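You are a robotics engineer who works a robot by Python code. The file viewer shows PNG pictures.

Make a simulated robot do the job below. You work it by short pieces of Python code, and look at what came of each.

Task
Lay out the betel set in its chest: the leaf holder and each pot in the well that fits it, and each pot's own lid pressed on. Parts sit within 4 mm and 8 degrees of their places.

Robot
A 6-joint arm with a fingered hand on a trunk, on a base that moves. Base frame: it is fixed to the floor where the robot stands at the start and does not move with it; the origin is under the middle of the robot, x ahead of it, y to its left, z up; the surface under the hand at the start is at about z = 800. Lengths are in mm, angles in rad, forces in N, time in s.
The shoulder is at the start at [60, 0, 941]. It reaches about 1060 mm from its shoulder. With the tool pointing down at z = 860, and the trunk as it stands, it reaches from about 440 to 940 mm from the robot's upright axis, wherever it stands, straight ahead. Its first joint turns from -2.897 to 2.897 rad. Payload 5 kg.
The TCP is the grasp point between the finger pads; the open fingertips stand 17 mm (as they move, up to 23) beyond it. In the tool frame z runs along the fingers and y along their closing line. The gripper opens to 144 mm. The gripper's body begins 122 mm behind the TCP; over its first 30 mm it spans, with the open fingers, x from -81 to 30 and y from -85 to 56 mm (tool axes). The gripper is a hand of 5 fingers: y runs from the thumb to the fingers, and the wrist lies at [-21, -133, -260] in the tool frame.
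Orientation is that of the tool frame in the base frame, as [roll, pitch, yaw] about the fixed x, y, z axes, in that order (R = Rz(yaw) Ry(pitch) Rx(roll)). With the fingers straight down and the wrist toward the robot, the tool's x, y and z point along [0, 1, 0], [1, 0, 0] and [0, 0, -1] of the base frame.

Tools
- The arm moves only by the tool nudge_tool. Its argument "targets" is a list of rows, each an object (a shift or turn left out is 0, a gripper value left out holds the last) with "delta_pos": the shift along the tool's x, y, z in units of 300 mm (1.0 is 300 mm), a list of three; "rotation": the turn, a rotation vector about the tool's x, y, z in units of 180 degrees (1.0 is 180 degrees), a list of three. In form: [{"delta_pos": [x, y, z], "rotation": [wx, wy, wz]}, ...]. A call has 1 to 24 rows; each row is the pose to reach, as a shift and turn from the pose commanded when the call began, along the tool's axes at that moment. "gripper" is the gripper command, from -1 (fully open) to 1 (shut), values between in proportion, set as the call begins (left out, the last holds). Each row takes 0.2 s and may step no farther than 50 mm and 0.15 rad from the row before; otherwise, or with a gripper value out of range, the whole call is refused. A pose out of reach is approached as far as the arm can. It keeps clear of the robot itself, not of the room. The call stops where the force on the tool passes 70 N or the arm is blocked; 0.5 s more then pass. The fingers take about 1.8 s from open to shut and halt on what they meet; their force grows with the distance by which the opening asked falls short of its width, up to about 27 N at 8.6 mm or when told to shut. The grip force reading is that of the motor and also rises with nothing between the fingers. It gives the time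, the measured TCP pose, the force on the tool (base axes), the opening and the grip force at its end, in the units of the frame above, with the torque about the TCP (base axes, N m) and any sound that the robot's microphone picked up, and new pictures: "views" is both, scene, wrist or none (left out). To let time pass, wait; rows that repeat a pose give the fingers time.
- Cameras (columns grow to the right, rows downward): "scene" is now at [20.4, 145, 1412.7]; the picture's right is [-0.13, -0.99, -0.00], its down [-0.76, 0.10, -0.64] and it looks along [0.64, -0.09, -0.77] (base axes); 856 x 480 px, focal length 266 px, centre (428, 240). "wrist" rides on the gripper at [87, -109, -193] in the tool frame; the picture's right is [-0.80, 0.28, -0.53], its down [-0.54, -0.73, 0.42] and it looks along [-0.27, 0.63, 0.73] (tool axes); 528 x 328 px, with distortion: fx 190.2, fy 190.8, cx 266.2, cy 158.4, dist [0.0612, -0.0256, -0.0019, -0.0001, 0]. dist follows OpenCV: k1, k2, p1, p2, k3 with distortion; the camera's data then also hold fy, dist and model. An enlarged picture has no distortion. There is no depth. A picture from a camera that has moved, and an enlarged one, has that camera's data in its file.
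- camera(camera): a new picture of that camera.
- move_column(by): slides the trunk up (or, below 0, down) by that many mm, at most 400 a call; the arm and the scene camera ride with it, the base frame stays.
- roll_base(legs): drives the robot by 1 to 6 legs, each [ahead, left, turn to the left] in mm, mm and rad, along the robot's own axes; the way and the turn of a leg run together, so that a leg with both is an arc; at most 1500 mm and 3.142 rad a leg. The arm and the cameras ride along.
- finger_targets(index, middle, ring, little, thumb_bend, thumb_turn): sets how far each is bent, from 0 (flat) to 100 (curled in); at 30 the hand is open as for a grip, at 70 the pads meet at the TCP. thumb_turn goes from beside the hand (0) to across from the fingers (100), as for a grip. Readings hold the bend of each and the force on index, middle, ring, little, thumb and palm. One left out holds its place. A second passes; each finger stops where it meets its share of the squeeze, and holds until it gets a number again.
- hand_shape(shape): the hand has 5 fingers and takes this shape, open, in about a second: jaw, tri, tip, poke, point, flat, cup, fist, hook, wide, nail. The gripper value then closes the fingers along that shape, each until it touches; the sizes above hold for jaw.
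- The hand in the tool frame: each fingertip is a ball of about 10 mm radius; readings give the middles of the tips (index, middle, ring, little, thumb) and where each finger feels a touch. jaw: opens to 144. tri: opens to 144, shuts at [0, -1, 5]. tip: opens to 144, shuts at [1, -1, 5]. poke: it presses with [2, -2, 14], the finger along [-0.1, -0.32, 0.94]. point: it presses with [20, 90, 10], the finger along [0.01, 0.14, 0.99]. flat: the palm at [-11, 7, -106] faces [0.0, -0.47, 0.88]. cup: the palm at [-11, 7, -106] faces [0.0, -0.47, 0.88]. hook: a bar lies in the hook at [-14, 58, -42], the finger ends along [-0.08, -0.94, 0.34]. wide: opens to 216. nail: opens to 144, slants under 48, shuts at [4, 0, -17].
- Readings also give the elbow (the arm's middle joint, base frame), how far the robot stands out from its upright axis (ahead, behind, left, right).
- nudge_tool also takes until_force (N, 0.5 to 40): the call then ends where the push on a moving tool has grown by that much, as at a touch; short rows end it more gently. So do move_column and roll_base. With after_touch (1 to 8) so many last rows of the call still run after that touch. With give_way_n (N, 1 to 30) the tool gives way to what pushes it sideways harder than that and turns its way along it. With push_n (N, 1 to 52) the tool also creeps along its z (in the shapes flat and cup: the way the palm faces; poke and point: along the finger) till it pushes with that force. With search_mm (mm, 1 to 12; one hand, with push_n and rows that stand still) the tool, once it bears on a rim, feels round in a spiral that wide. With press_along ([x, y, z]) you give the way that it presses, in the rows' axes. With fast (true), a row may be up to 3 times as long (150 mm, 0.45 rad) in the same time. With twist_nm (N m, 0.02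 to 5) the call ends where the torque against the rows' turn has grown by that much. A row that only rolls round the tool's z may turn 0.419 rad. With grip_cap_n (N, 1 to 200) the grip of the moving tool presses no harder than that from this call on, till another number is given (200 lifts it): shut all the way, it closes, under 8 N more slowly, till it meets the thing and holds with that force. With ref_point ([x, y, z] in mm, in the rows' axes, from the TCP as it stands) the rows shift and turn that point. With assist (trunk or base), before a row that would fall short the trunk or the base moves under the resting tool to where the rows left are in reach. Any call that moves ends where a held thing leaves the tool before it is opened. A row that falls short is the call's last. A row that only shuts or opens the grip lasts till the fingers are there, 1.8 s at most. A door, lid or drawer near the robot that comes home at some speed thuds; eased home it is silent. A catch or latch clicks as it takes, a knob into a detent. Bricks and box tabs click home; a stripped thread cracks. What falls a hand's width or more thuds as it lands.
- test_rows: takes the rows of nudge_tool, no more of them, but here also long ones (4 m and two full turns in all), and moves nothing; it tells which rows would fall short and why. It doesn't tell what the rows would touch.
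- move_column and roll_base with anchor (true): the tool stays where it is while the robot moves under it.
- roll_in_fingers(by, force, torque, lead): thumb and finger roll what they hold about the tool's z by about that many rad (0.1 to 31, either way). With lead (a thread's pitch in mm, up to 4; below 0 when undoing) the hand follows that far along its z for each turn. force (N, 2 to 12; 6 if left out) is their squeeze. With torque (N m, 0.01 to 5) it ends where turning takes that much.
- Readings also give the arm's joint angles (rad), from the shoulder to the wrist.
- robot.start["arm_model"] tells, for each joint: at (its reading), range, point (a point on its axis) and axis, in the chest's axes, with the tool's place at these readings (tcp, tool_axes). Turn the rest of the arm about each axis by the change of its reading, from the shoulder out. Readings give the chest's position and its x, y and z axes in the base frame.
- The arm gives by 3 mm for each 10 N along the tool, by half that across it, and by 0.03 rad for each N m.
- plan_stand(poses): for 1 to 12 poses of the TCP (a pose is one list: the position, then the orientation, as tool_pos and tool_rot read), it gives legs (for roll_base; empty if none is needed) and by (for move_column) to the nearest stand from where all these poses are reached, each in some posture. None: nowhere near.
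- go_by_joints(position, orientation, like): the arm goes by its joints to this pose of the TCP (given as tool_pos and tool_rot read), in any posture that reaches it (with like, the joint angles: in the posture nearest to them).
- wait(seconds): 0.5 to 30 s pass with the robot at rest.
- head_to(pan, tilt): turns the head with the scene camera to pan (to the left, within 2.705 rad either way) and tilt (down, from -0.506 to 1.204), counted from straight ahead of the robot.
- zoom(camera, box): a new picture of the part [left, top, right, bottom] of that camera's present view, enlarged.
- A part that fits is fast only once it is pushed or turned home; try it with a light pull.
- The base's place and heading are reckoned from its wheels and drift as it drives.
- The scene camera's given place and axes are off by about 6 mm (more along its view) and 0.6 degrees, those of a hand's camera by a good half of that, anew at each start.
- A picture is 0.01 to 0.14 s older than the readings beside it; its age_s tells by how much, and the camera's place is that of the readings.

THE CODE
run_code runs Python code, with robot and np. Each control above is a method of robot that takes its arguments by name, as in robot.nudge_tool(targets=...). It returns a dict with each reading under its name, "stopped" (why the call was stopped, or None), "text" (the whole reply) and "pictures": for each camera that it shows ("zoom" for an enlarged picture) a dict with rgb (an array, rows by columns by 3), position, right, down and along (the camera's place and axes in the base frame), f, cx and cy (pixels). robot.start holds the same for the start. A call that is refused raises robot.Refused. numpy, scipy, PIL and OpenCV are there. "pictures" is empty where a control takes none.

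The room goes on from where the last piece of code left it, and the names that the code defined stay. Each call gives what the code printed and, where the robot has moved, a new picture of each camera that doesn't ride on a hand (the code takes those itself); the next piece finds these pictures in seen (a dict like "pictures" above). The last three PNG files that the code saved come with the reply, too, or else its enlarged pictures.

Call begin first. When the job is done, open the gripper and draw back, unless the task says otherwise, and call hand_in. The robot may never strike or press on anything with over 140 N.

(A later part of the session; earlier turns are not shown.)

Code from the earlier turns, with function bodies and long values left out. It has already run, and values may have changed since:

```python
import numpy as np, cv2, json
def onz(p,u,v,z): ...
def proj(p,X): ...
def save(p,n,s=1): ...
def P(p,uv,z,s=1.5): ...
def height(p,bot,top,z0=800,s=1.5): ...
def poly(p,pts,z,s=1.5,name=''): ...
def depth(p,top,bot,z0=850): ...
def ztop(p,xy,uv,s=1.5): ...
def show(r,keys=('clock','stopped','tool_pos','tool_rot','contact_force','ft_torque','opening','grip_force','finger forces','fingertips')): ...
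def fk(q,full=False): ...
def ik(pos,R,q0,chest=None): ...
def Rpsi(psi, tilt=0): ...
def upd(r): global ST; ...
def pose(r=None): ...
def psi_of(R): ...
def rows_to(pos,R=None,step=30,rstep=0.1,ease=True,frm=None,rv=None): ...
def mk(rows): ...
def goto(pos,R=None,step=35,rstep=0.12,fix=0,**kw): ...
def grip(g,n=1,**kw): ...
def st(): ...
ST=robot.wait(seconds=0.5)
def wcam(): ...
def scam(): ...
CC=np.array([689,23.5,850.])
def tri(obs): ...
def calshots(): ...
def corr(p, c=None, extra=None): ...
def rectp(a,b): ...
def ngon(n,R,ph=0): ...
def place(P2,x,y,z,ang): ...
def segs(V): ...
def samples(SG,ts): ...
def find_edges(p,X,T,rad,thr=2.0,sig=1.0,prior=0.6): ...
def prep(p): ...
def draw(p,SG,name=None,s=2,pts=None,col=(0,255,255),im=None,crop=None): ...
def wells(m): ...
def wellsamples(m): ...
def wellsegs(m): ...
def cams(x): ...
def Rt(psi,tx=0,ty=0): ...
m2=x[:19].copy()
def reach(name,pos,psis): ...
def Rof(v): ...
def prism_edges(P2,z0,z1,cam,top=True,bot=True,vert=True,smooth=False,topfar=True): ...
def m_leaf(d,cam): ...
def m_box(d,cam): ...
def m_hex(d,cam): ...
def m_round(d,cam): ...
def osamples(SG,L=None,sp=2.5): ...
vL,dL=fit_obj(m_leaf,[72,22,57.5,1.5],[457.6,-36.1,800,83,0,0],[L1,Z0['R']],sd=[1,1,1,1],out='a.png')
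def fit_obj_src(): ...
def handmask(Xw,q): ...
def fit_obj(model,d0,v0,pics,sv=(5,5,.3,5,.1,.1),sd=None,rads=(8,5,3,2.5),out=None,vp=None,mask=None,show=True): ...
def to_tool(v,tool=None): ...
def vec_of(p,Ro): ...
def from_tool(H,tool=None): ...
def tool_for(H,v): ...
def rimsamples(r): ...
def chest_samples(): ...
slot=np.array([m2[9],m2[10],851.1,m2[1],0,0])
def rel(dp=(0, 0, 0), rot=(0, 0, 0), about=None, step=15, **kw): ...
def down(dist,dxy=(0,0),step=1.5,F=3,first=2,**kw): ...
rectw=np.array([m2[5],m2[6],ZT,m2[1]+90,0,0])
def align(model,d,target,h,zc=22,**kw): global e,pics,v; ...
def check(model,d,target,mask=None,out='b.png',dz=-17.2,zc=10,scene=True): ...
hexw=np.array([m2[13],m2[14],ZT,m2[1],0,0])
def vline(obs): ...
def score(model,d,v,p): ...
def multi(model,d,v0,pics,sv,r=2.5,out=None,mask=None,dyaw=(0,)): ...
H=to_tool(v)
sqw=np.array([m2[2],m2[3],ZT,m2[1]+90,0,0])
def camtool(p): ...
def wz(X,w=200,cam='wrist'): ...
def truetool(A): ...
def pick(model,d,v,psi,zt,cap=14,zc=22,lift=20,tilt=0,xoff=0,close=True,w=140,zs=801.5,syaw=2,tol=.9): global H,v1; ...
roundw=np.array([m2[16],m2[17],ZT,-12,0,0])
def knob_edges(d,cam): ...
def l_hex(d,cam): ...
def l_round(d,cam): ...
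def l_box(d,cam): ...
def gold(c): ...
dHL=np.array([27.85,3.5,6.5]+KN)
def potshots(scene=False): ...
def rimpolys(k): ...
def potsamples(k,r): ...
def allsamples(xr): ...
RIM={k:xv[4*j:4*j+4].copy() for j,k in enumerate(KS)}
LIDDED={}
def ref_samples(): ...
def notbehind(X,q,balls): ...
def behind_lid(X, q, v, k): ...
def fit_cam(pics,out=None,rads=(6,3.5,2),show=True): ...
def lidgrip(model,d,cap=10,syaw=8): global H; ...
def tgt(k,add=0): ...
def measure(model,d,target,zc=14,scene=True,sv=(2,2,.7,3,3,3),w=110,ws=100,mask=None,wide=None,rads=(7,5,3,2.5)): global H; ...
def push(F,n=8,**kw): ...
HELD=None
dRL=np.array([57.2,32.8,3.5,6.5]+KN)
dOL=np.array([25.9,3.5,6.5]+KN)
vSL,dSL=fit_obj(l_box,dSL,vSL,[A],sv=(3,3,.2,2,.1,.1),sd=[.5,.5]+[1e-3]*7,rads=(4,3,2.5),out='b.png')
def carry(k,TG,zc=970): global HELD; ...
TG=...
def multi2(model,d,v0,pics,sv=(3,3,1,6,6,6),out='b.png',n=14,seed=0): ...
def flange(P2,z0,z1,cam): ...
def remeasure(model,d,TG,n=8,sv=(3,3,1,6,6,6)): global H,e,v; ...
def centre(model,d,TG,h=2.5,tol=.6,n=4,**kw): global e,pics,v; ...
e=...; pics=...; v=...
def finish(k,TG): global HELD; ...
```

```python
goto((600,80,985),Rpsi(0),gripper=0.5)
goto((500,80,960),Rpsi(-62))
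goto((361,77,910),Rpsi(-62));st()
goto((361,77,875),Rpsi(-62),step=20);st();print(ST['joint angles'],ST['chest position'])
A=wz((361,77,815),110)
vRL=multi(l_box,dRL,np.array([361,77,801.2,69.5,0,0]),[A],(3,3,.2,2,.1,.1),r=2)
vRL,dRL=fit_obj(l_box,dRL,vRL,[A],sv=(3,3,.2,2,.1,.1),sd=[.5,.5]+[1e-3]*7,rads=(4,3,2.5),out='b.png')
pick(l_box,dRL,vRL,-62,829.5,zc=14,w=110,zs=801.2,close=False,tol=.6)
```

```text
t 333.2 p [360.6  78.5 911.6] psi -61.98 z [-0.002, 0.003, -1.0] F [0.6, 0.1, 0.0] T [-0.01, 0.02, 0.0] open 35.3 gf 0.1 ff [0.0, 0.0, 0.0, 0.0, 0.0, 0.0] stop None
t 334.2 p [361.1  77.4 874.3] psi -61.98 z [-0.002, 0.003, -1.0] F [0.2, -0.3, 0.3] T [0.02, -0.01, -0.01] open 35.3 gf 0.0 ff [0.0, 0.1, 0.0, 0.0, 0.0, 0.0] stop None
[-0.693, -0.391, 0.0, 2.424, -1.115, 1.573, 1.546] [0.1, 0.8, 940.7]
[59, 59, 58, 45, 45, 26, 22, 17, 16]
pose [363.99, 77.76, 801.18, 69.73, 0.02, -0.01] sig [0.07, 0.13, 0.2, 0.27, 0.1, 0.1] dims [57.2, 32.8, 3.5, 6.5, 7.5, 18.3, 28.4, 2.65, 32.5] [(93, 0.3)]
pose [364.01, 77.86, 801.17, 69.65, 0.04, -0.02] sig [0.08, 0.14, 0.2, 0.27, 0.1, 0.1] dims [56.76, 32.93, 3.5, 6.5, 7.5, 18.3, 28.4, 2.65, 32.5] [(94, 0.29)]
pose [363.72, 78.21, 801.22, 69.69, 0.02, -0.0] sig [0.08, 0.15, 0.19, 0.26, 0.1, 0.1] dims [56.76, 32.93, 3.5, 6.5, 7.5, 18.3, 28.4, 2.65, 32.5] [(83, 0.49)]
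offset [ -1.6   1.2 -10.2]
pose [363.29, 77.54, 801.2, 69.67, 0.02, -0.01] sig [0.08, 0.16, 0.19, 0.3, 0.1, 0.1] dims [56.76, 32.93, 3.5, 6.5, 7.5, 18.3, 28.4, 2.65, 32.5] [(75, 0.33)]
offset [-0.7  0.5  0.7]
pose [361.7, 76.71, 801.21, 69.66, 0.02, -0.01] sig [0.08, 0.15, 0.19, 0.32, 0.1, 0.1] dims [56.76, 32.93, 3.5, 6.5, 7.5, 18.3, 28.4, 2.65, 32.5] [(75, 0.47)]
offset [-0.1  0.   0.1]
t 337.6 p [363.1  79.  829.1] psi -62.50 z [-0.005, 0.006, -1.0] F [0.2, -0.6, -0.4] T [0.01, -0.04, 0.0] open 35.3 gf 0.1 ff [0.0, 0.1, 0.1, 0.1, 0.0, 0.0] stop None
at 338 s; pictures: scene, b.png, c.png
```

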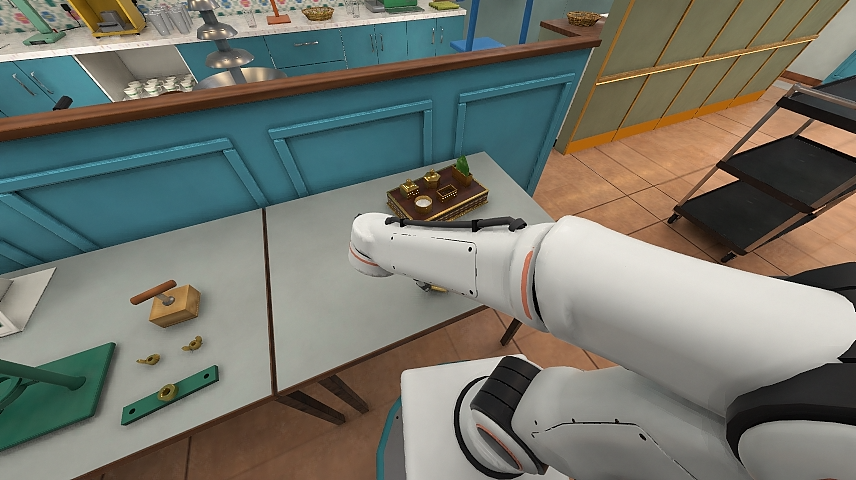

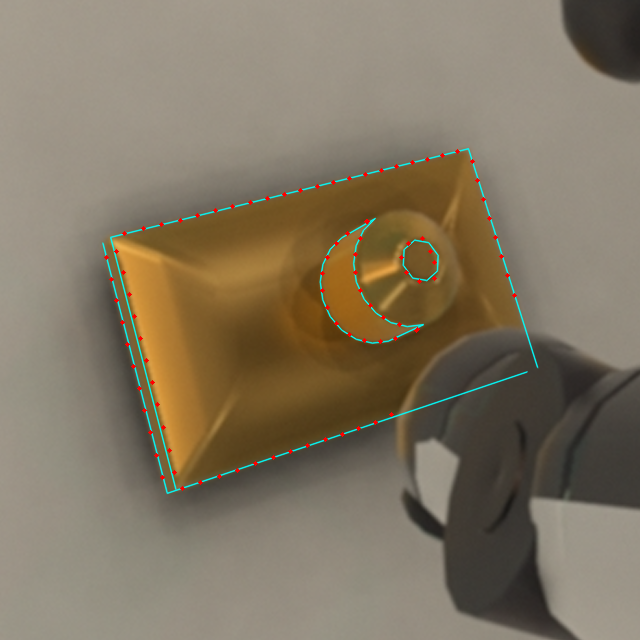

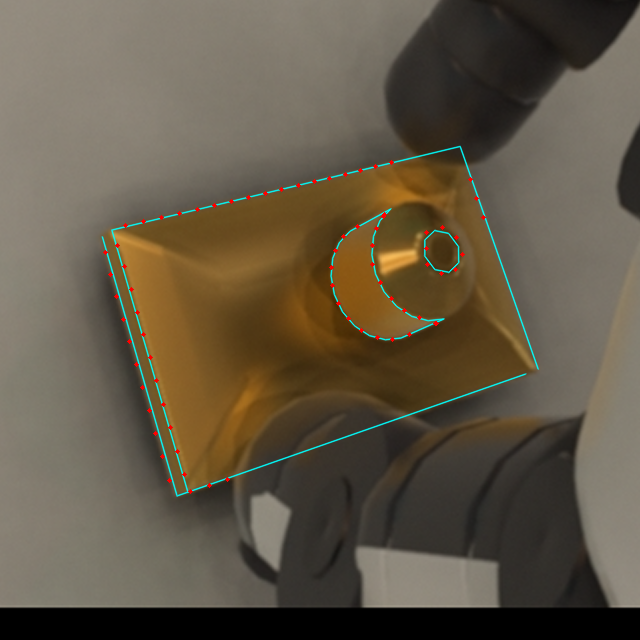

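```python
dRL[:2]=[57.3,32.9]
A=lidgrip(l_box,dRL)
if ST['opening']>4 and abs(from_tool(H)[4:]).max()<6:
    p,R=pose();goto((p[0]+30,p[1],900),R,step=25)
    TG=tgt('rect');carry('rect',TG,960)
    v,e,pics=measure(l_box,dRL,TG,wide=(625,50,878));remeasure(l_box,dRL,TG,n=12)
```

```text
t 339.9 p [363.2  79.4 829. ] psi -62.50 z [-0.003, 0.005, -1.0] F [-0.5, 0.0, 0.9] T [-0.03, 0.0, 0.03] open 9.9 gf 3.1 ff [3.9, 0.0, 0.0, 0.0, 2.9, 0.1] stop None
[[1.8, 13.4, 5.6], [-11.5, -4.7, -75.7], [-34.4, -8.1, -86.0], [-51.3, -9.5, -93.8], [-0.1, -20.1, 3.6]]
t 340.8 p [363.2  79.5 829. ] psi -62.50 z [-0.003, 0.005, -1.0] F [-0.1, -0.1, 0.9] T [-0.03, -0.01, 0.0] open 9.9 gf 10.0 ff [11.1, 0.1, 0.0, 0.1, 9.7, 0.0] stop None
[[2.5, 11.8, 5.6], [-12.0, -2.5, -82.1], [-35.4, -7.1, -91.8], [-52.1, -7.8, -99.7], [-0.1, -19.0, 3.5]] [[-0.3, 6.1, 6.7], None, None, None, [0.4, -10.1, 4.5]]
t 342.2 p [363.1  77.3 849.9] psi -62.50 z [-0.003, 0.005, -1.0] F [0.0, 0.3, -0.2] T [0.01, -0.01, 0.01] open 9.9 gf 10.3 ff [9.6, 0.0, 0.0, 0.0, 9.5, 0.0] stop None
[35, 34, 23, 18, 16, 14, 14, 13, 9]
pose [363.34, 80.86, 824.02, 72.32, 2.81, 1.66] sig [0.17, 0.34, 0.42, 0.44, 0.62, 0.48] dims [57.3, 32.9, 3.5, 6.5, 7.5, 18.3, 28.4, 2.65, 32.5] [(58, 0.23)]
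H [ 0.3 -3.7 28.3]
[639.8   5.5 968. ] -16.72960431135143
t 348.1 p [640.8   7.4 969.9] psi -16.44 z [0.055, -0.014, -0.998] F [0.2, 0.3, -1.1] T [-0.02, -0.02, -0.01] open 7.2 gf 9.7 ff [9.6, 0.2, 0.0, 0.0, 9.6, 0.0] stop None
t 350.6 p [638.9   6.  916.7] psi -16.89 z [0.051, -0.016, -0.999] F [-0.1, 0.3, 0.3] T [-0.01, -0.01, -0.04] open 6.9 gf 9.8 ff [9.9, 0.0, 0.0, 0.0, 10.1, 0.0] stop None
cam extra [0.56, -0.83, -1.35, -0.14, 0.39, 0.47] [(54, 0.14), (80, 0.13), (21, 0.17)]
cam extra [-1.46, 1.01, 0.19, 1.09, 0.14, -0.67] [(158, 0.19), (138, 0.23)]
pose [637.28, 8.06, 888.53, 117.65, -0.36, -2.16] sig [0.15, 0.12, 0.16, 0.3, 0.29, 0.35] dims [57.3, 32.9, 3.5, 6.5, 7.5, 18.3, 28.4, 2.65, 32.5] [(59, 0.16), (84, 0.32)]
ERR [-0.43, 1.53, 9.01, -0.39, -0.36, -2.16] H [0.77, -3.79, 28.59]
[104, 104, 104, 104, 104, 104, 104, 104, 104, 104, 104, 69]
[[637.3   8.1 888.5 117.7  -0.3  -2.3]
 [637.3   8.1 888.5 117.7  -0.4  -2.1]
 [637.3   8.1 888.5 117.6  -0.4  -2.1]
 [637.3   8.1 888.5 117.7  -0.4  -2.1]]
pose [637.31, 8.05, 888.5, 117.65, -0.36, -2.2] sig [0.16, 0.12, 0.17, 0.3, 0.29, 0.35] dims [57.3, 32.9, 3.5, 6.5, 7.5, 18.3, 28.4, 2.65, 32.5] [(58, 0.16), (84, 0.29)]
ERR2 [-0.4, 1.52, 8.98, -0.38, -0.36, -2.2] H [ 0.8 -3.8 28.6]
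at 351 s; pictures: scene, a.png, b.png
```

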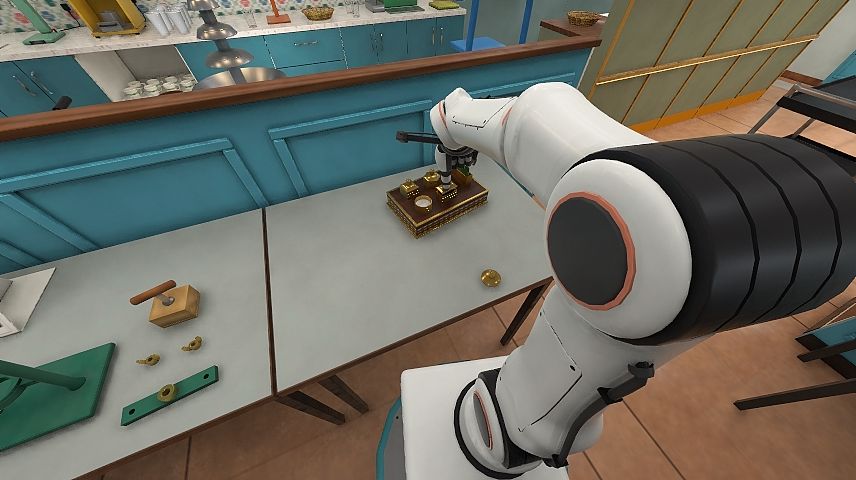

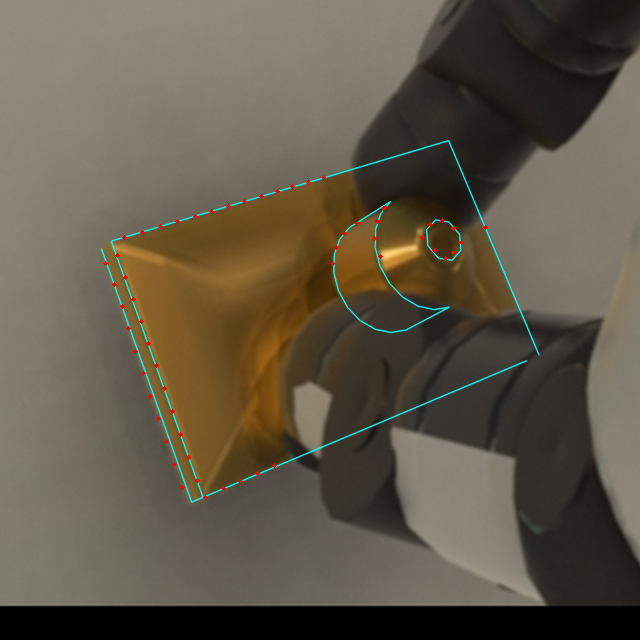

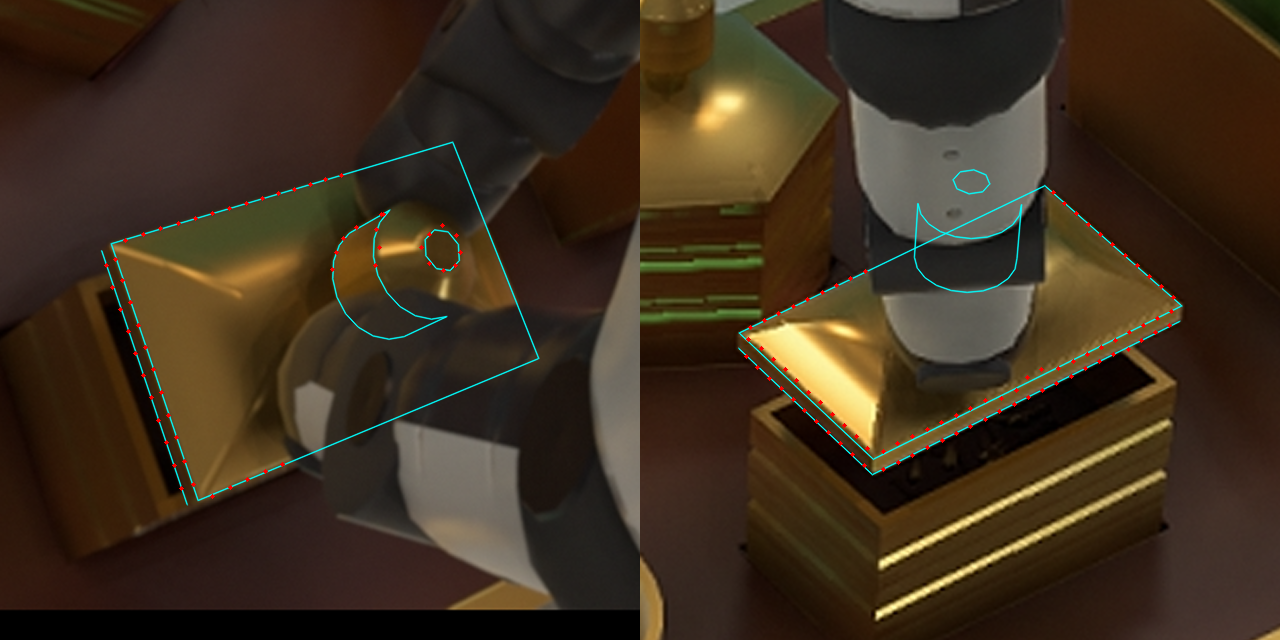

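```python
align(l_box,dRL,TG,4,zc=14,rads=(5,3,2.5),wide=(625,50,878))
if abs(e[3])>1.0 or np.hypot(e[4],e[5])>1.2: align(l_box,dRL,TG,3.5,zc=14,rads=(5,3,2.5),wide=(625,50,878))
ok=centre(l_box,dRL,TG,h=3,wide=(625,50,878))
if ok and abs(e[3])<1.6:
    r=down(10,(-e[0]*.5,-e[1]*.5),step=.6,F=2.5);st()
    v,e,pics=measure(l_box,dRL,TG,rads=(4,3,2.5),wide=(625,50,878))
```

```text
t 351.5 p [640.1   3.5 912.4] psi -16.43 z [0.012, -0.001, -1.0] F [0.9, -0.1, -1.5] T [0.0, 0.0, 0.01] open 6.9 gf 10.7 ff [10.0, 0.0, 0.0, 0.0, 10.1, 0.0] stop None
cam extra [-0.69, -1.25, -1.04, -0.62, 1.05, -0.77] [(53, 0.1), (81, 0.18), (22, 0.16)]
cam extra [-1.77, 1.13, -0.07, 1.21, 0.19, -0.71] [(150, 0.22), (130, 0.26)]
pose [637.47, 6.59, 883.28, 118.43, 0.23, 0.01] sig [0.16, 0.12, 0.18, 0.32, 0.29, 0.37] dims [57.3, 32.9, 3.5, 6.5, 7.5, 18.3, 28.4, 2.65, 32.5] [(56, 0.21), (85, 0.87)]
ERR [-0.23, 0.06, 3.75, 0.39, 0.23, 0.01] H [0.74, -3.73, 28.53]
t 355.4 p [640.1   2.7 904.7] psi -16.32 z [0.015, -0.003, -1.0] F [-0.2, 1.0, 0.1] T [0.0, 0.0, -0.02] open 7.0 gf 9.8 ff [10.1, 0.0, 0.1, 0.1, 10.2, 0.0] stop stopped in row 17: the force on the tool changed by as much as was asked; the commanded pose now lies on the row's line, as far along as the tool got
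cam extra [-0.81, -1.56, -0.44, -0.97, 1.39, -0.54] [(52, 0.1), (67, 0.16), (11, 0.18)]
cam extra [-1.32, 0.72, 0.31, 0.93, 0.18, -0.66] [(132, 0.14), (115, 0.15)]
pose [637.74, 6.13, 875.93, 118.27, 0.28, -0.58] sig [0.17, 0.14, 0.17, 0.33, 0.31, 0.36] dims [57.3, 32.9, 3.5, 6.5, 7.5, 18.3, 28.4, 2.65, 32.5] [(46, 0.34), (83, 0.38)]
ERR [0.03, -0.4, -3.6, 0.23, 0.28, -0.58] H [0.78, -3.62, 28.51]
at 355 s; pictures: scene, b.png
```

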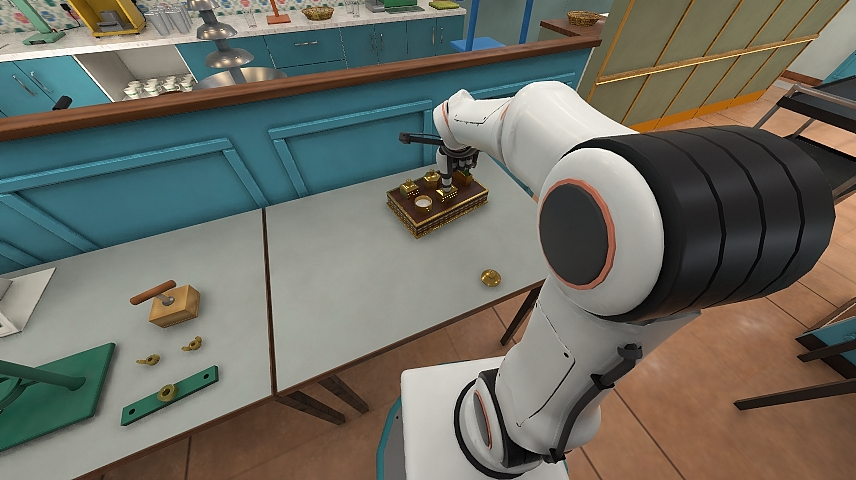

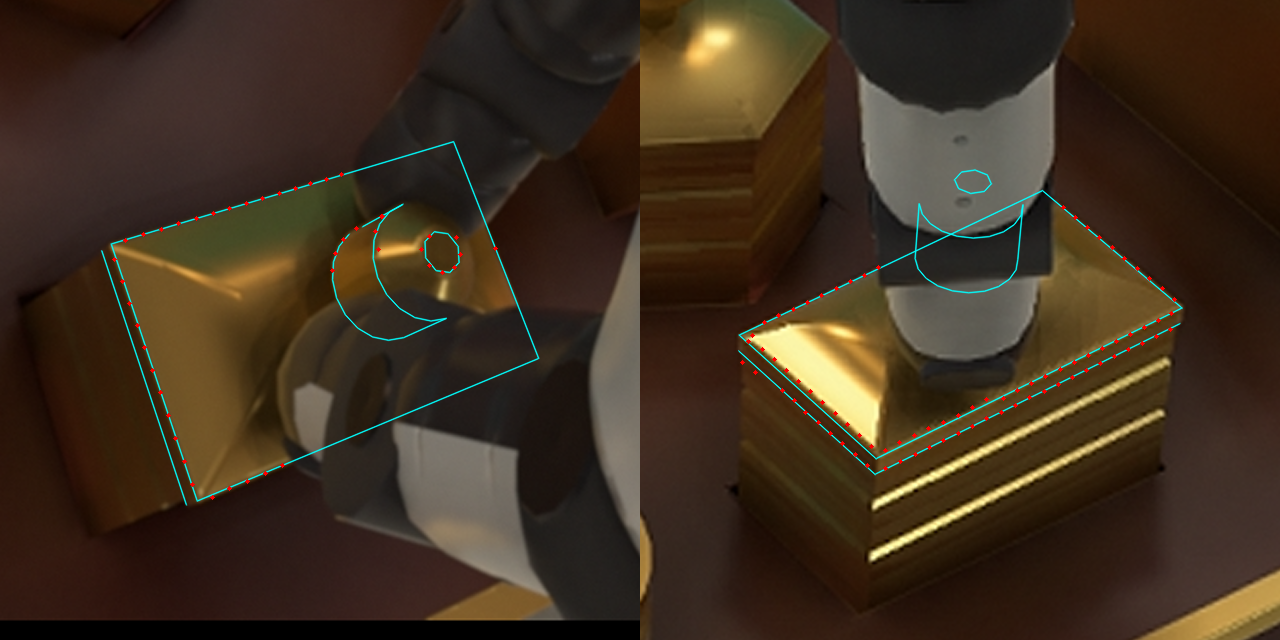

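```python
grip(1,n=3,grip_cap_n=18);st()
r1=push(8)
r=push(16)
if 'snap' in str(r.get('heard'))+str(r1.get('heard')): print(finish('rect',TG))
```

```text
t 356.1 p [641.4   4.4 905. ] psi -16.32 z [0.015, -0.004, -1.0] F [1.1, -0.3, 0.4] T [-0.02, -0.04, -0.02] open 8.0 gf 18.4 ff [18.2, 0.1, 0.0, 0.1, 18.0, 0.0] stop None
t 357.9 p [642.1   4.9 904.8] psi -16.32 z [0.02, -0.005, -1.0] F [-0.9, -0.2, 7.4] T [-0.04, -0.08, 0.03] open 8.0 gf 17.9 ff [22.8, 0.0, 0.0, 0.0, 19.4, 0.0] stop None
{'mean force': [-0.8, 0.27, 6.67]}
t 359.7 p [642.2   4.9 904.7] psi -16.20 z [0.02, -0.007, -1.0] F [0.0, 0.8, 13.7] T [-0.06, -0.07, 0.02] open 8.1 gf 17.6 ff [26.2, 0.1, 0.1, 0.0, 21.2, 0.1] stop None
{'mean force': [-1.03, 0.12, 14.14], 'heard': 'snap'}
t 361.5 p [641.6   4.9 905.2] psi -16.26 z [0.013, -0.004, -1.0] F [0.0, 0.4, -0.4] T [0.0, -0.06, -0.04] open 8.0 gf 17.8 ff [18.6, 0.0, 0.1, 0.0, 17.5, 0.1] stop None
{'mean force': [0.01, -0.46, 2.85]}
pull test [0.63, 0.07, -2.43] None
t 366.6 p [641.4   4.3 905.5] psi -16.37 z [0.013, -0.004, -1.0] F [1.0, 0.9, -0.2] T [0.01, -0.04, -0.02] open 8.0 gf 18.8 ff [18.7, 0.1, 0.0, 0.0, 17.6, 0.1] stop stopped in row 10: the force on the tool changed by as much as was asked; the commanded pose now lies on the row's line, as far along as the tool got
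heard None
t 368.3 p [641.3   4.1 905.5] psi -16.37 z [0.011, -0.003, -1.0] F [-0.9, 0.1, 0.1] T [0.0, 0.0, -0.04] open 32.5 gf 0.1 ff [0.1, 0.1, 0.0, 0.0, 0.1, 0.0] stop None
t 370.0 p [642.    4.4 975.2] psi -16.37 z [0.011, -0.003, -1.0] F [0.6, -0.4, 0.8] T [0.02, -0.03, -0.01] open 32.3 gf 0.1 ff [0.1, 0.1, 0.1, 0.0, 0.0, 0.1] stop None
True
at 370 s; pictures: scene
```

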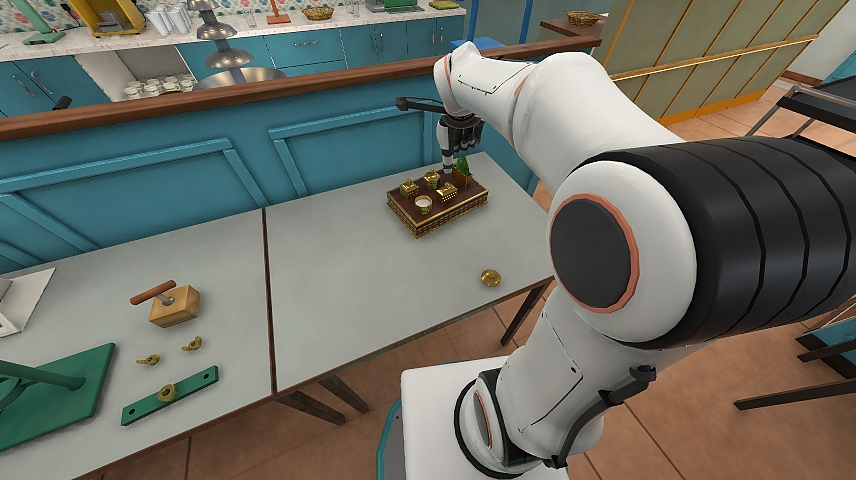

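```python
goto((580,-30,975),Rpsi(30),gripper=0.5)
goto((470,-60,950),Rpsi(60))
goto((362,-68,910),Rpsi(60))
goto((362,-68,875),Rpsi(60),step=20);st();print(ST['joint angles'])
A=wz((362,-68,815),110)
vOL=multi(l_round,dOL,np.array([362,-68,801.2,0,0,0]),[A],(3,3,.2,.01,.1,.1),r=2)
vOL,dOL=fit_obj(l_round,dOL,vOL,[A],sv=(3,3,.2,.01,.1,.1),sd=[.5]+[1e-3]*7,rads=(4,3,2.5),out='b.png')
pick(l_round,dOL,vOL,60,829.5,zc=14,w=110,zs=801.2,close=False,tol=.6,syaw=.01,xoff=.5)
```

```text
t 377.1 p [361.8 -68.4 876.2] psi 60.40 z [-0.002, -0.002, -1.0] F [-0.3, -0.8, 0.1] T [0.02, -0.02, 0.01] open 34.7 gf 0.0 ff [0.0, 0.1, 0.0, 0.0, 0.1, 0.2] stop None
[0.653, -0.284, 0.0, 2.334, 0.23, 1.51, -2.41]
[51, 51, 51, 51, 51, 22, 19, 15, 13]
pose [364.38, -67.79, 801.25, 0.0, -0.0, 0.01] sig [0.13, 0.09, 0.19, 0.01, 0.1, 0.1] dims [25.9, 3.5, 6.5, 7.5, 18.3, 28.4, 2.65, 32.5] [(74, 0.34)]
pose [364.4, -67.81, 801.26, 0.0, -0.01, 0.03] sig [0.14, 0.1, 0.2, 0.01, 0.1, 0.1] dims [25.96, 3.5, 6.5, 7.5, 18.3, 28.4, 2.65, 32.5] [(74, 0.32)]
pose [364.02, -69.08, 801.12, 0.0, -0.04, 0.01] sig [0.13, 0.1, 0.19, 0.01, 0.1, 0.1] dims [25.96, 3.5, 6.5, 7.5, 18.3, 28.4, 2.65, 32.5] [(72, 0.47)]
offset [-0.9 -0.9 -8.8]
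pose [364.02, -68.8, 801.14, 0.0, -0.04, 0.01] sig [0.13, 0.11, 0.19, 0.01, 0.1, 0.1] dims [25.96, 3.5, 6.5, 7.5, 18.3, 28.4, 2.65, 32.5] [(68, 0.61)]
offset [-0.5  0.3  0.3]
t 380.5 p [366.3 -68.2 829.5] psi 60.00 z [0.003, 0.007, -1.0] F [0.1, 0.1, 0.5] T [-0.02, 0.01, 0.02] open 34.7 gf 0.2 ff [0.1, 0.1, 0.0, 0.0, 0.0, 0.0] stop None
at 381 s; pictures: scene, b.png, c.png
```

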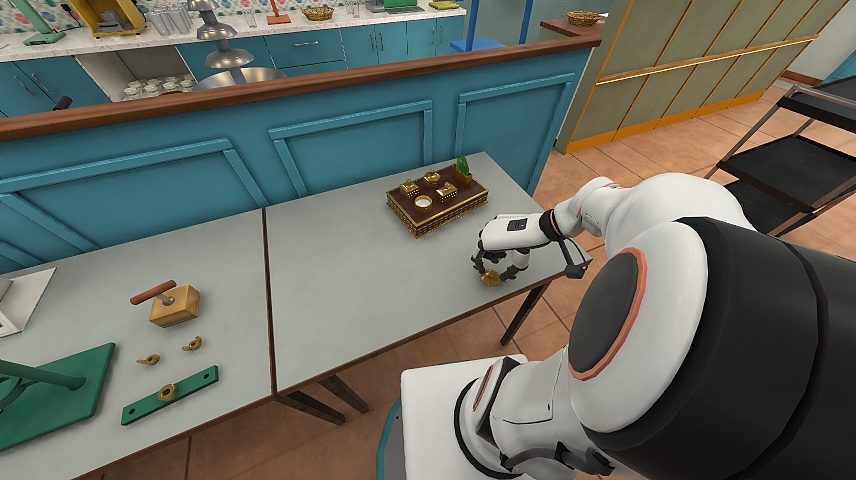

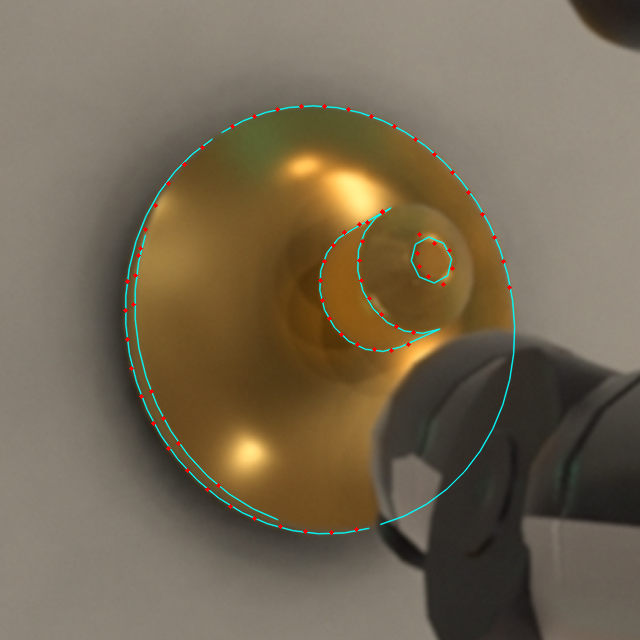

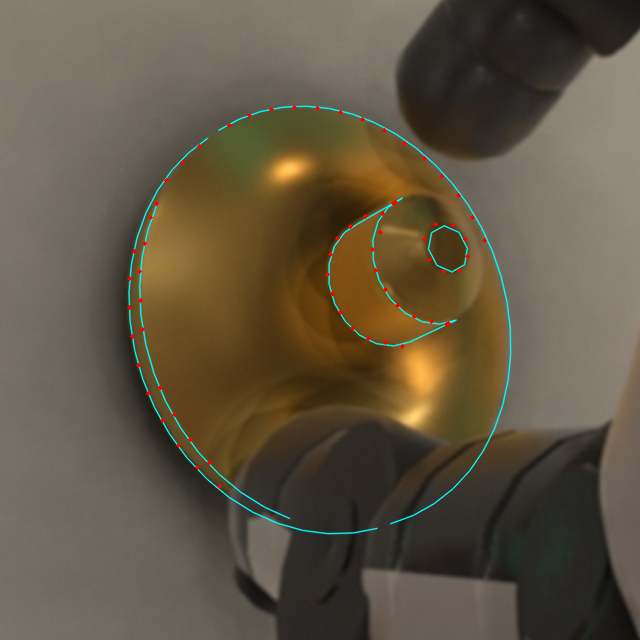

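```python
A=lidgrip(l_round,dOL,syaw=.01)
SVO=(2,2,.7,.01,4,4)
if ST['opening']>4 and abs(from_tool(H)[4:]).max()<6:
    TG=tgt('round');TG[3]=10;carry('round',TG,960)
    v,e,pics=measure(l_round,dOL,TG,wide=(590,85,865),sv=SVO);remeasure(l_round,dOL,TG,n=12,sv=(3,3,1,.01,6,6))
```

```text
t 382.8 p [366.5 -68.  829.1] psi 60.00 z [0.003, 0.007, -1.0] F [-0.5, 0.2, 0.2] T [0.0, -0.02, 0.03] open 12.5 gf 2.9 ff [3.5, 0.0, 0.0, 0.0, 3.0, 0.0] stop None
[[1.8, 12.5, 6.3], [-12.4, -5.3, -75.2], [-35.3, -8.5, -86.1], [-52.1, -9.4, -94.6], [0.1, -18.9, 4.6]]
t 383.7 p [366.5 -68.  829.7] psi 60.00 z [0.003, 0.007, -1.0] F [-0.4, -0.5, 2.0] T [0.01, -0.04, 0.01] open 8.5 gf 10.2 ff [11.7, 0.0, 0.0, 0.1, 10.0, 0.0] stop None
[[1.8, 12.5, 6.3], [-12.2, -4.0, -81.7], [-35.9, -6.8, -92.1], [-51.8, -7.3, -98.9], [0.2, -17.5, 4.6]] [[2.0, 7.3, 7.9], None, None, None, [1.0, -9.7, 4.9]]
t 385.1 p [366.  -66.1 851.6] psi 59.89 z [0.002, 0.004, -1.0] F [-0.6, 0.0, -0.9] T [0.0, 0.02, -0.02] open 7.9 gf 10.2 ff [9.9, 0.1, 0.0, 0.0, 9.9, 0.1] stop None
[35, 35, 35, 34, 34, 18, 17, 17, 14]
pose [363.39, -70.53, 824.22, 0.11, -3.04, 0.12] sig [0.29, 0.19, 0.46, 0.01, 0.45, 0.69] dims [25.96, 3.5, 6.5, 7.5, 18.3, 28.4, 2.65, 32.5] [(49, 0.16)]
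H [ 0.8 -4.1 28.1]
[601.3  85.3 967.9] 69.86245139533206
t 390.8 p [601.4  84.9 969.4] psi 69.79 z [-0.001, 0.06, -0.998] F [-0.1, 0.2, -0.4] T [0.01, -0.01, -0.02] open 8.8 gf 9.5 ff [9.5, 0.0, 0.1, 0.0, 9.4, 0.0] stop None
t 393.5 p [599.8  84.8 918.2] psi 69.79 z [-0.008, 0.05, -0.999] F [0.0, -0.3, -0.4] T [-0.01, -0.02, 0.01] open 7.2 gf 10.2 ff [9.7, 0.0, 0.0, 0.1, 9.7, 0.0] stop None
cam extra [-0.9, 0.18, -3.21, -0.93, 2.29, 0.64] [(38, 0.2), (40, 0.12), (40, 0.32)]
cam extra [-2.09, 0.54, -0.01, 0.79, 0.25, -0.63] [(99, 0.1), (84, 0.13)]
pose [596.71, 84.98, 889.51, 9.83, -0.23, -0.34] sig [0.18, 0.13, 0.2, 0.01, 0.37, 0.41] dims [25.96, 3.5, 6.5, 7.5, 18.3, 28.4, 2.65, 32.5] [(54, 0.3), (78, 0.38)]
ERR [-2.34, 1.62, 9.85, -0.17, -0.23, -0.34] H [0.78, -4.0, 28.32]
[83, 83, 81, 81, 81, 81, 81, 81, 81, 81, 68, 39]
[[596.6  85.  889.3   9.8  -0.1   0.1]
 [596.8  85.  889.4   9.8  -0.1  -0.3]
 [596.7  85.  889.4   9.8  -0.1  -0.3]
 [596.7  85.  889.4   9.8  -0.1  -0.3]]
pose [596.67, 85.04, 889.34, 9.83, -0.06, 0.06] sig [0.18, 0.13, 0.21, 0.01, 0.36, 0.47] dims [25.96, 3.5, 6.5, 7.5, 18.3, 28.4, 2.65, 32.5] [(55, 0.28), (78, 0.37)]
ERR2 [-2.37, 1.68, 9.68, -0.17, -0.06, 0.06] H [ 0.8 -4.  28.5]
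at 393 s; pictures: scene, a.png, b.png
```

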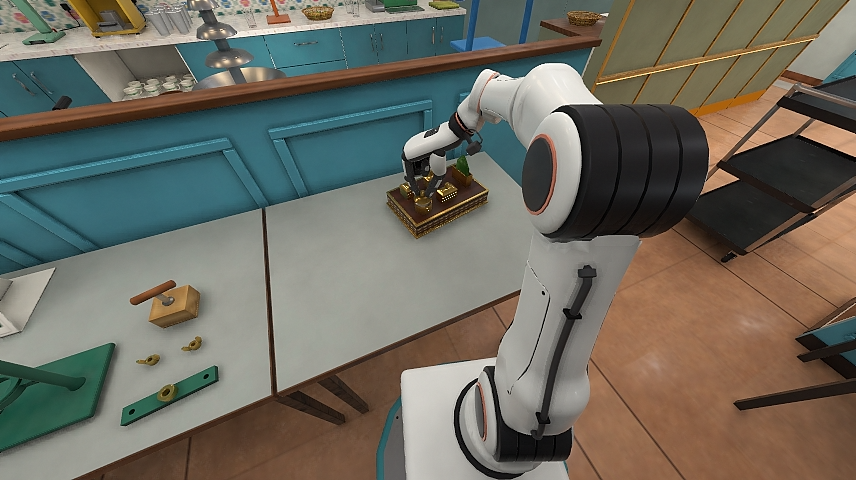

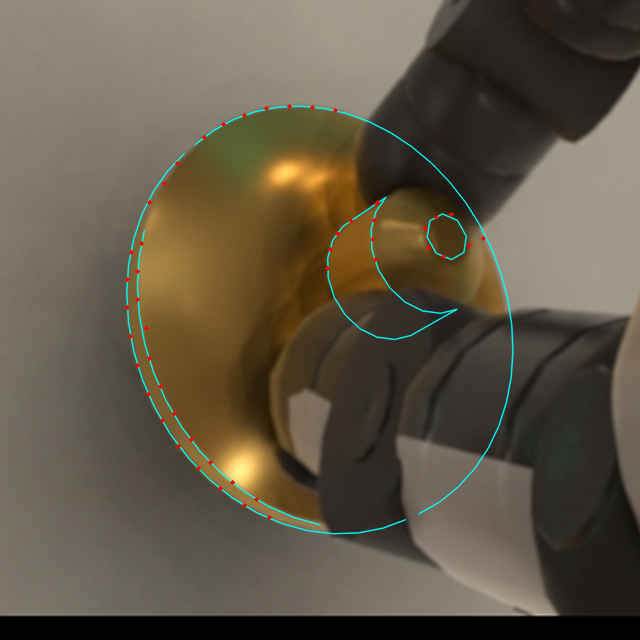

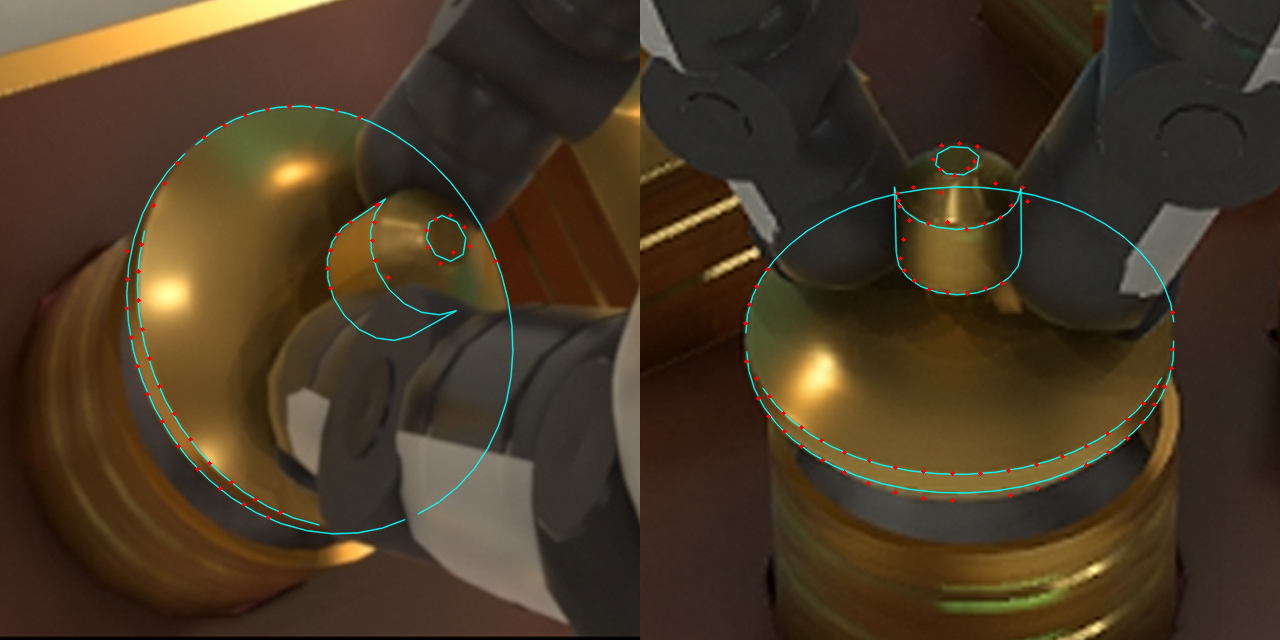

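```python
e[3]=0
align(l_round,dOL,TG,4,zc=14,rads=(5,3,2.5),wide=(590,85,865),sv=SVO)
ok=centre(l_round,dOL,TG,h=3,wide=(590,85,865),sv=SVO)
if ok:
    r=down(10,(-e[0]*.5,-e[1]*.5),step=.6,F=2.5);st()
    v,e,pics=measure(l_round,dOL,TG,rads=(4,3,2.5),wide=(590,85,865),sv=SVO)
```

```text
t 394.2 p [602.8  82.5 912.1] psi 69.79 z [-0.008, 0.05, -0.999] F [0.2, 0.1, -0.4] T [0.02, 0.03, -0.01] open 7.2 gf 10.7 ff [9.7, 0.1, 0.0, 0.0, 9.7, 0.0] stop None
cam extra [0.26, -1.14, -3.36, -0.56, 2.2, 0.58] [(39, 0.17), (37, 0.16), (36, 0.39)]
cam extra [-1.37, 1.04, 0.23, 0.93, 0.22, -0.48] [(93, 0.2), (81, 0.14)]
pose [599.33, 83.25, 883.83, 9.88, 0.09, 0.16] sig [0.17, 0.13, 0.2, 0.01, 0.38, 0.41] dims [25.96, 3.5, 6.5, 7.5, 18.3, 28.4, 2.65, 32.5] [(52, 0.27), (81, 0.48)]
ERR [0.28, -0.11, 4.17, -0.12, 0.09, 0.16] H [0.74, -3.81, 28.94]
t 397.5 p [602.6  83.3 905.1] psi 69.80 z [-0.006, 0.05, -0.999] F [-0.3, -0.4, 1.1] T [-0.03, 0.0, -0.03] open 7.2 gf 9.7 ff [9.6, 0.0, 0.0, 0.0, 10.4, 0.0] stop stopped in row 14: the force on the tool changed by as much as was asked; the commanded pose now lies on the row's line, as far along as the tool got
cam extra [0.32, 0.03, -1.77, -1.26, 2.26, 0.96] [(38, 0.18), (28, 0.1), (24, 0.23)]
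cam extra [-1.78, 0.87, 0.0, 0.92, 0.21, -0.57] [(68, 0.13), (53, 0.17)]
pose [599.61, 83.18, 876.06, 9.8, -0.38, -0.32] sig [0.17, 0.13, 0.2, 0.01, 0.38, 0.37] dims [25.96, 3.5, 6.5, 7.5, 18.3, 28.4, 2.65, 32.5] [(52, 0.23), (79, 0.42)]
ERR [0.56, -0.18, -3.59, -0.2, -0.38, -0.32] H [0.48, -3.82, 29.02]
at 398 s; pictures: scene, b.png
```

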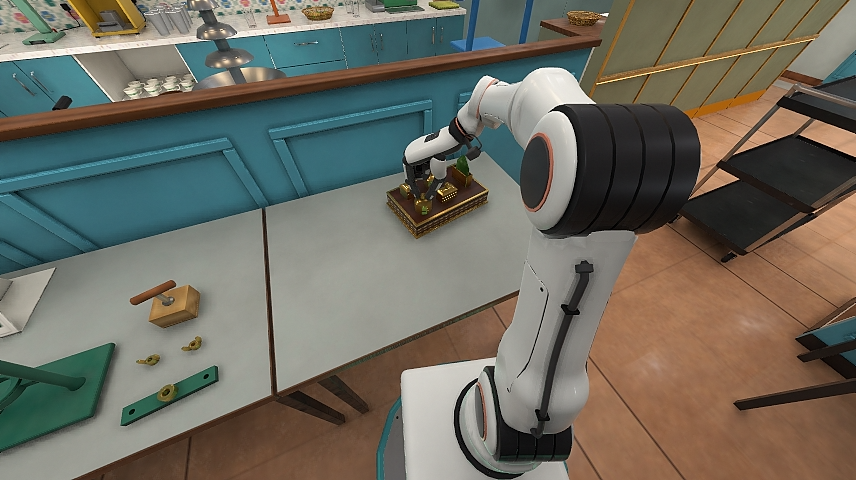

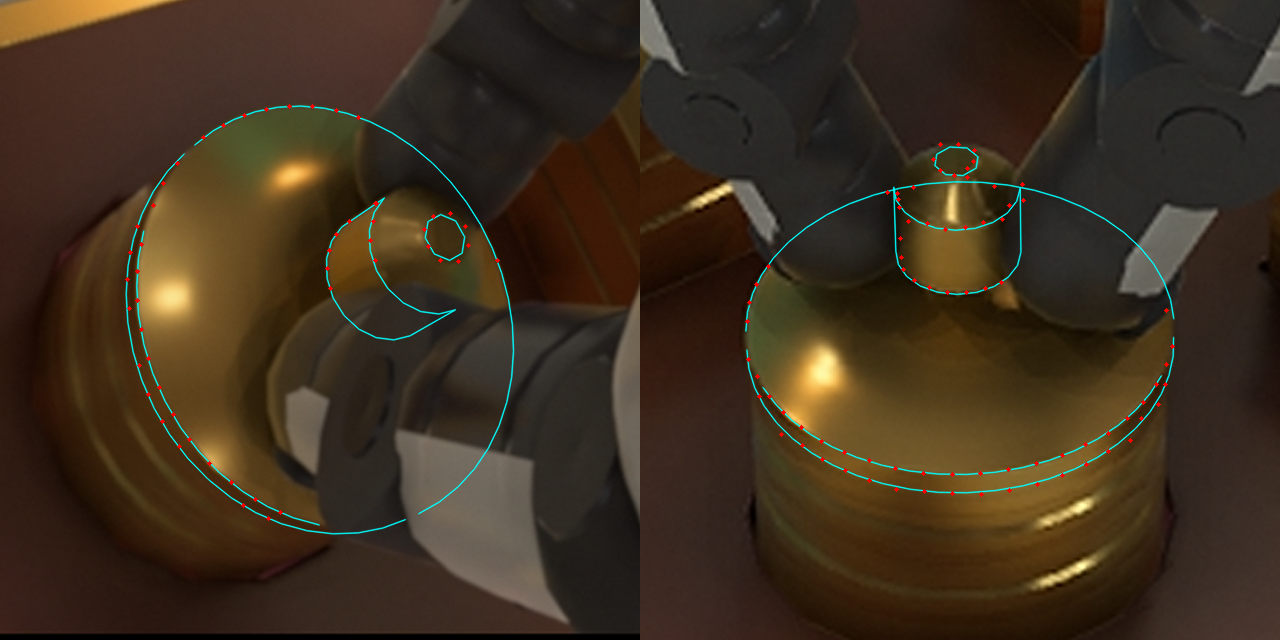

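```python
grip(1,n=3,grip_cap_n=18);st()
r1=push(8)
r=push(16)
if 'snap' in str(r.get('heard'))+str(r1.get('heard')): print(finish('round',TG))
```

```text
t 398.2 p [602.6  83.7 905.2] psi 69.80 z [-0.006, 0.05, -0.999] F [0.2, 0.2, 0.2] T [-0.05, 0.0, 0.01] open 6.8 gf 17.8 ff [17.3, 0.0, 0.0, 0.0, 17.5, 0.1] stop None
t 400.1 p [602.6  83.8 905. ] psi 69.80 z [-0.006, 0.05, -0.999] F [-0.2, 0.0, 7.4] T [-0.04, 0.04, 0.02] open 6.8 gf 17.9 ff [20.4, 0.1, 0.0, 0.1, 22.3, 0.0] stop None
{'mean force': [-0.15, -0.37, 6.73]}
t 401.9 p [602.9  83.7 905. ] psi 69.75 z [-0.006, 0.047, -0.999] F [0.1, -0.1, 15.9] T [-0.17, 0.15, 0.05] open 6.1 gf 18.2 ff [21.5, 0.0, 0.1, 0.0, 28.9, 0.1] stop None
{'mean force': [0.03, -0.58, 14.47], 'heard': 'snap'}
t 403.7 p [603.   83.3 905.3] psi 69.79 z [-0.008, 0.05, -0.999] F [0.5, -0.3, 1.9] T [-0.01, -0.01, 0.0] open 6.1 gf 18.3 ff [18.7, 0.1, 0.0, 0.0, 20.0, 0.1] stop None
{'mean force': [0.48, -0.08, 2.37]}
pull test [0.09, -1.14, -2.55] None
t 408.6 p [602.4  82.9 905.3] psi 69.84 z [-0.009, 0.055, -0.998] F [1.1, -2.1, 0.3] T [-0.06, 0.0, 0.06] open 6.1 gf 18.4 ff [17.3, 0.0, 0.0, 0.1, 20.2, 0.0] stop stopped in row 9: the force on the tool changed by as much as was asked; the commanded pose now lies on the row's line, as far along as the tool got
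heard None
t 410.4 p [602.3  83.3 905.2] psi 69.95 z [-0.009, 0.056, -0.998] F [-0.2, -0.3, 0.1] T [-0.01, -0.01, -0.01] open 33.4 gf 0.1 ff [0.0, 0.0, 0.0, 0.0, 0.1, 0.1] stop None
t 412.0 p [601.8  84.7 975.5] psi 69.96 z [-0.004, 0.055, -0.998] F [-0.1, -0.4, -0.1] T [-0.01, 0.01, -0.01] open 33.4 gf 0.1 ff [0.0, 0.1, 0.1, 0.0, 0.1, 0.0] stop None
True
at 412 s; pictures: scene
```

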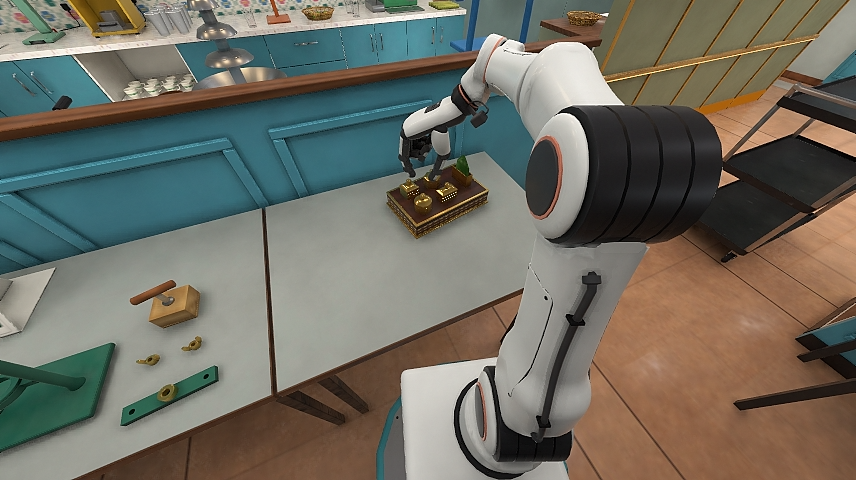

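```python
p,R=pose();goto((p[0],p[1],1010),R)
LM={'hex':(l_hex,dHL),'sq':(l_box,dSL),'rect':(l_box,dRL),'round':(l_round,dOL)}
FP={k:[] for k in LM};FP['leaf']=[]
for psi,pos in [(-60,(590,50,1010)),(40,(640,-90,1020))]:
    if psi<0: goto((595,65,1010),Rpsi(0))
    goto(pos,Rpsi(psi))
    g=[wz(CC,330)]+[wz(LIDDED[k][:3]+[0,0,12],100) for k in LM]+[wz(np.r_[slot[:2],880],130)]
    fit_cam(g)
    for k,p_ in zip(list(LM)+['leaf'],g[1:]): FP[k].append(p_)
    if psi<0: save(wz((670,40,875),220),'c.png',2)
goto((463,-234,1038),Rpsi(0))
upd(robot.hand_shape(shape='jaw'));grip(-1,grip_cap_n=200);st()
g=[wz(CC,143,'scene')]+[wz(LIDDED[k][:3]+[0,0,12],100,'scene') for k in LM]+[wz(np.r_[slot[:2],880],100,'scene')]
fit_cam(g)
for k,p_ in zip(list(LM)+['leaf'],g[1:]): FP[k].append(p_)
WELL={'hex':hexw,'sq':sqw,'rect':rectw,'round':roundw}
for k,(mo,d) in LM.items():
    v,_=fit_obj(mo,d,LIDDED[k],FP[k],sv=(2,2,2,.01 if k=='round' else 3,3,3),rads=(5,3,2.5),show=False,out='b.png' if k=='hex' else None)
    print(k,'xy off well',v[:2]-WELL[k][:2],'flange over rim',round(v[2]+3.5-RIM[k][2],1),'turn',None if k=='round' else round((v[3]-m2[1]+15)%30-15,1),'tilt',v[4:])
v,_=fit_obj(m_leaf,dL,slot+[0,0,-16,0,0,0],FP['leaf'],sv=(2,2,2,2,2,2),rads=(5,3,2.5),mask=lambda X,Xw,q:Xw[:,2]>853,show=False);print('leaf',v-slot)
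save(g[0],'a.png',1.5)
```

```text
cam extra [-3.43, -1.21, -2.27, -1.59, 0.33, 0.67] [(79, 0.27), (12, 0.15), (9, 0.21), (16, 0.08), (15, 0.21), (30, 0.1)]
cam extra [-1.1, -0.63, -2.96, -0.16, 0.12, 1.24] [(66, 0.28), (12, 0.13), (20, 0.49), (11, 0.13), (27, 0.26), (27, 0.17)]
t 429.4 p [ 464.4 -233.6 1036. ] psi 0.13 z [0.007, 0.002, -1.0] F [-0.3, -0.4, -0.4] T [0.01, -0.01, 0.02] open 143.0 gf 0.0 ff [0.0, 0.1, 0.0, 0.0, 0.0, 0.1] stop None
cam extra [-2.0, -1.09, -0.42, 0.94, 0.5, -0.74] [(74, 0.1), (44, 0.6), (41, 0.12), (59, 0.11), (54, 0.09), (33, 0.17)]
hex xy off well [0.5 0.6] flange over rim -0.2 turn 0.7 tilt [-0.1  0.3]
sq xy off well [0.  0.1] flange over rim 0.2 turn 1.9 tilt [-0. -0.]
rect xy off well [-0.5  0.2] flange over rim -0.0 turn 1.5 tilt [ 0.3 -0.4]
round xy off well [-0.4  0.7] flange over rim -0.1 turn None tilt [-0.1  0.1]
leaf [ -0.5   0.4 -15.5   0.3   0.1   0.1]
at 429 s; pictures: scene, c.png, b.png, a.png
```

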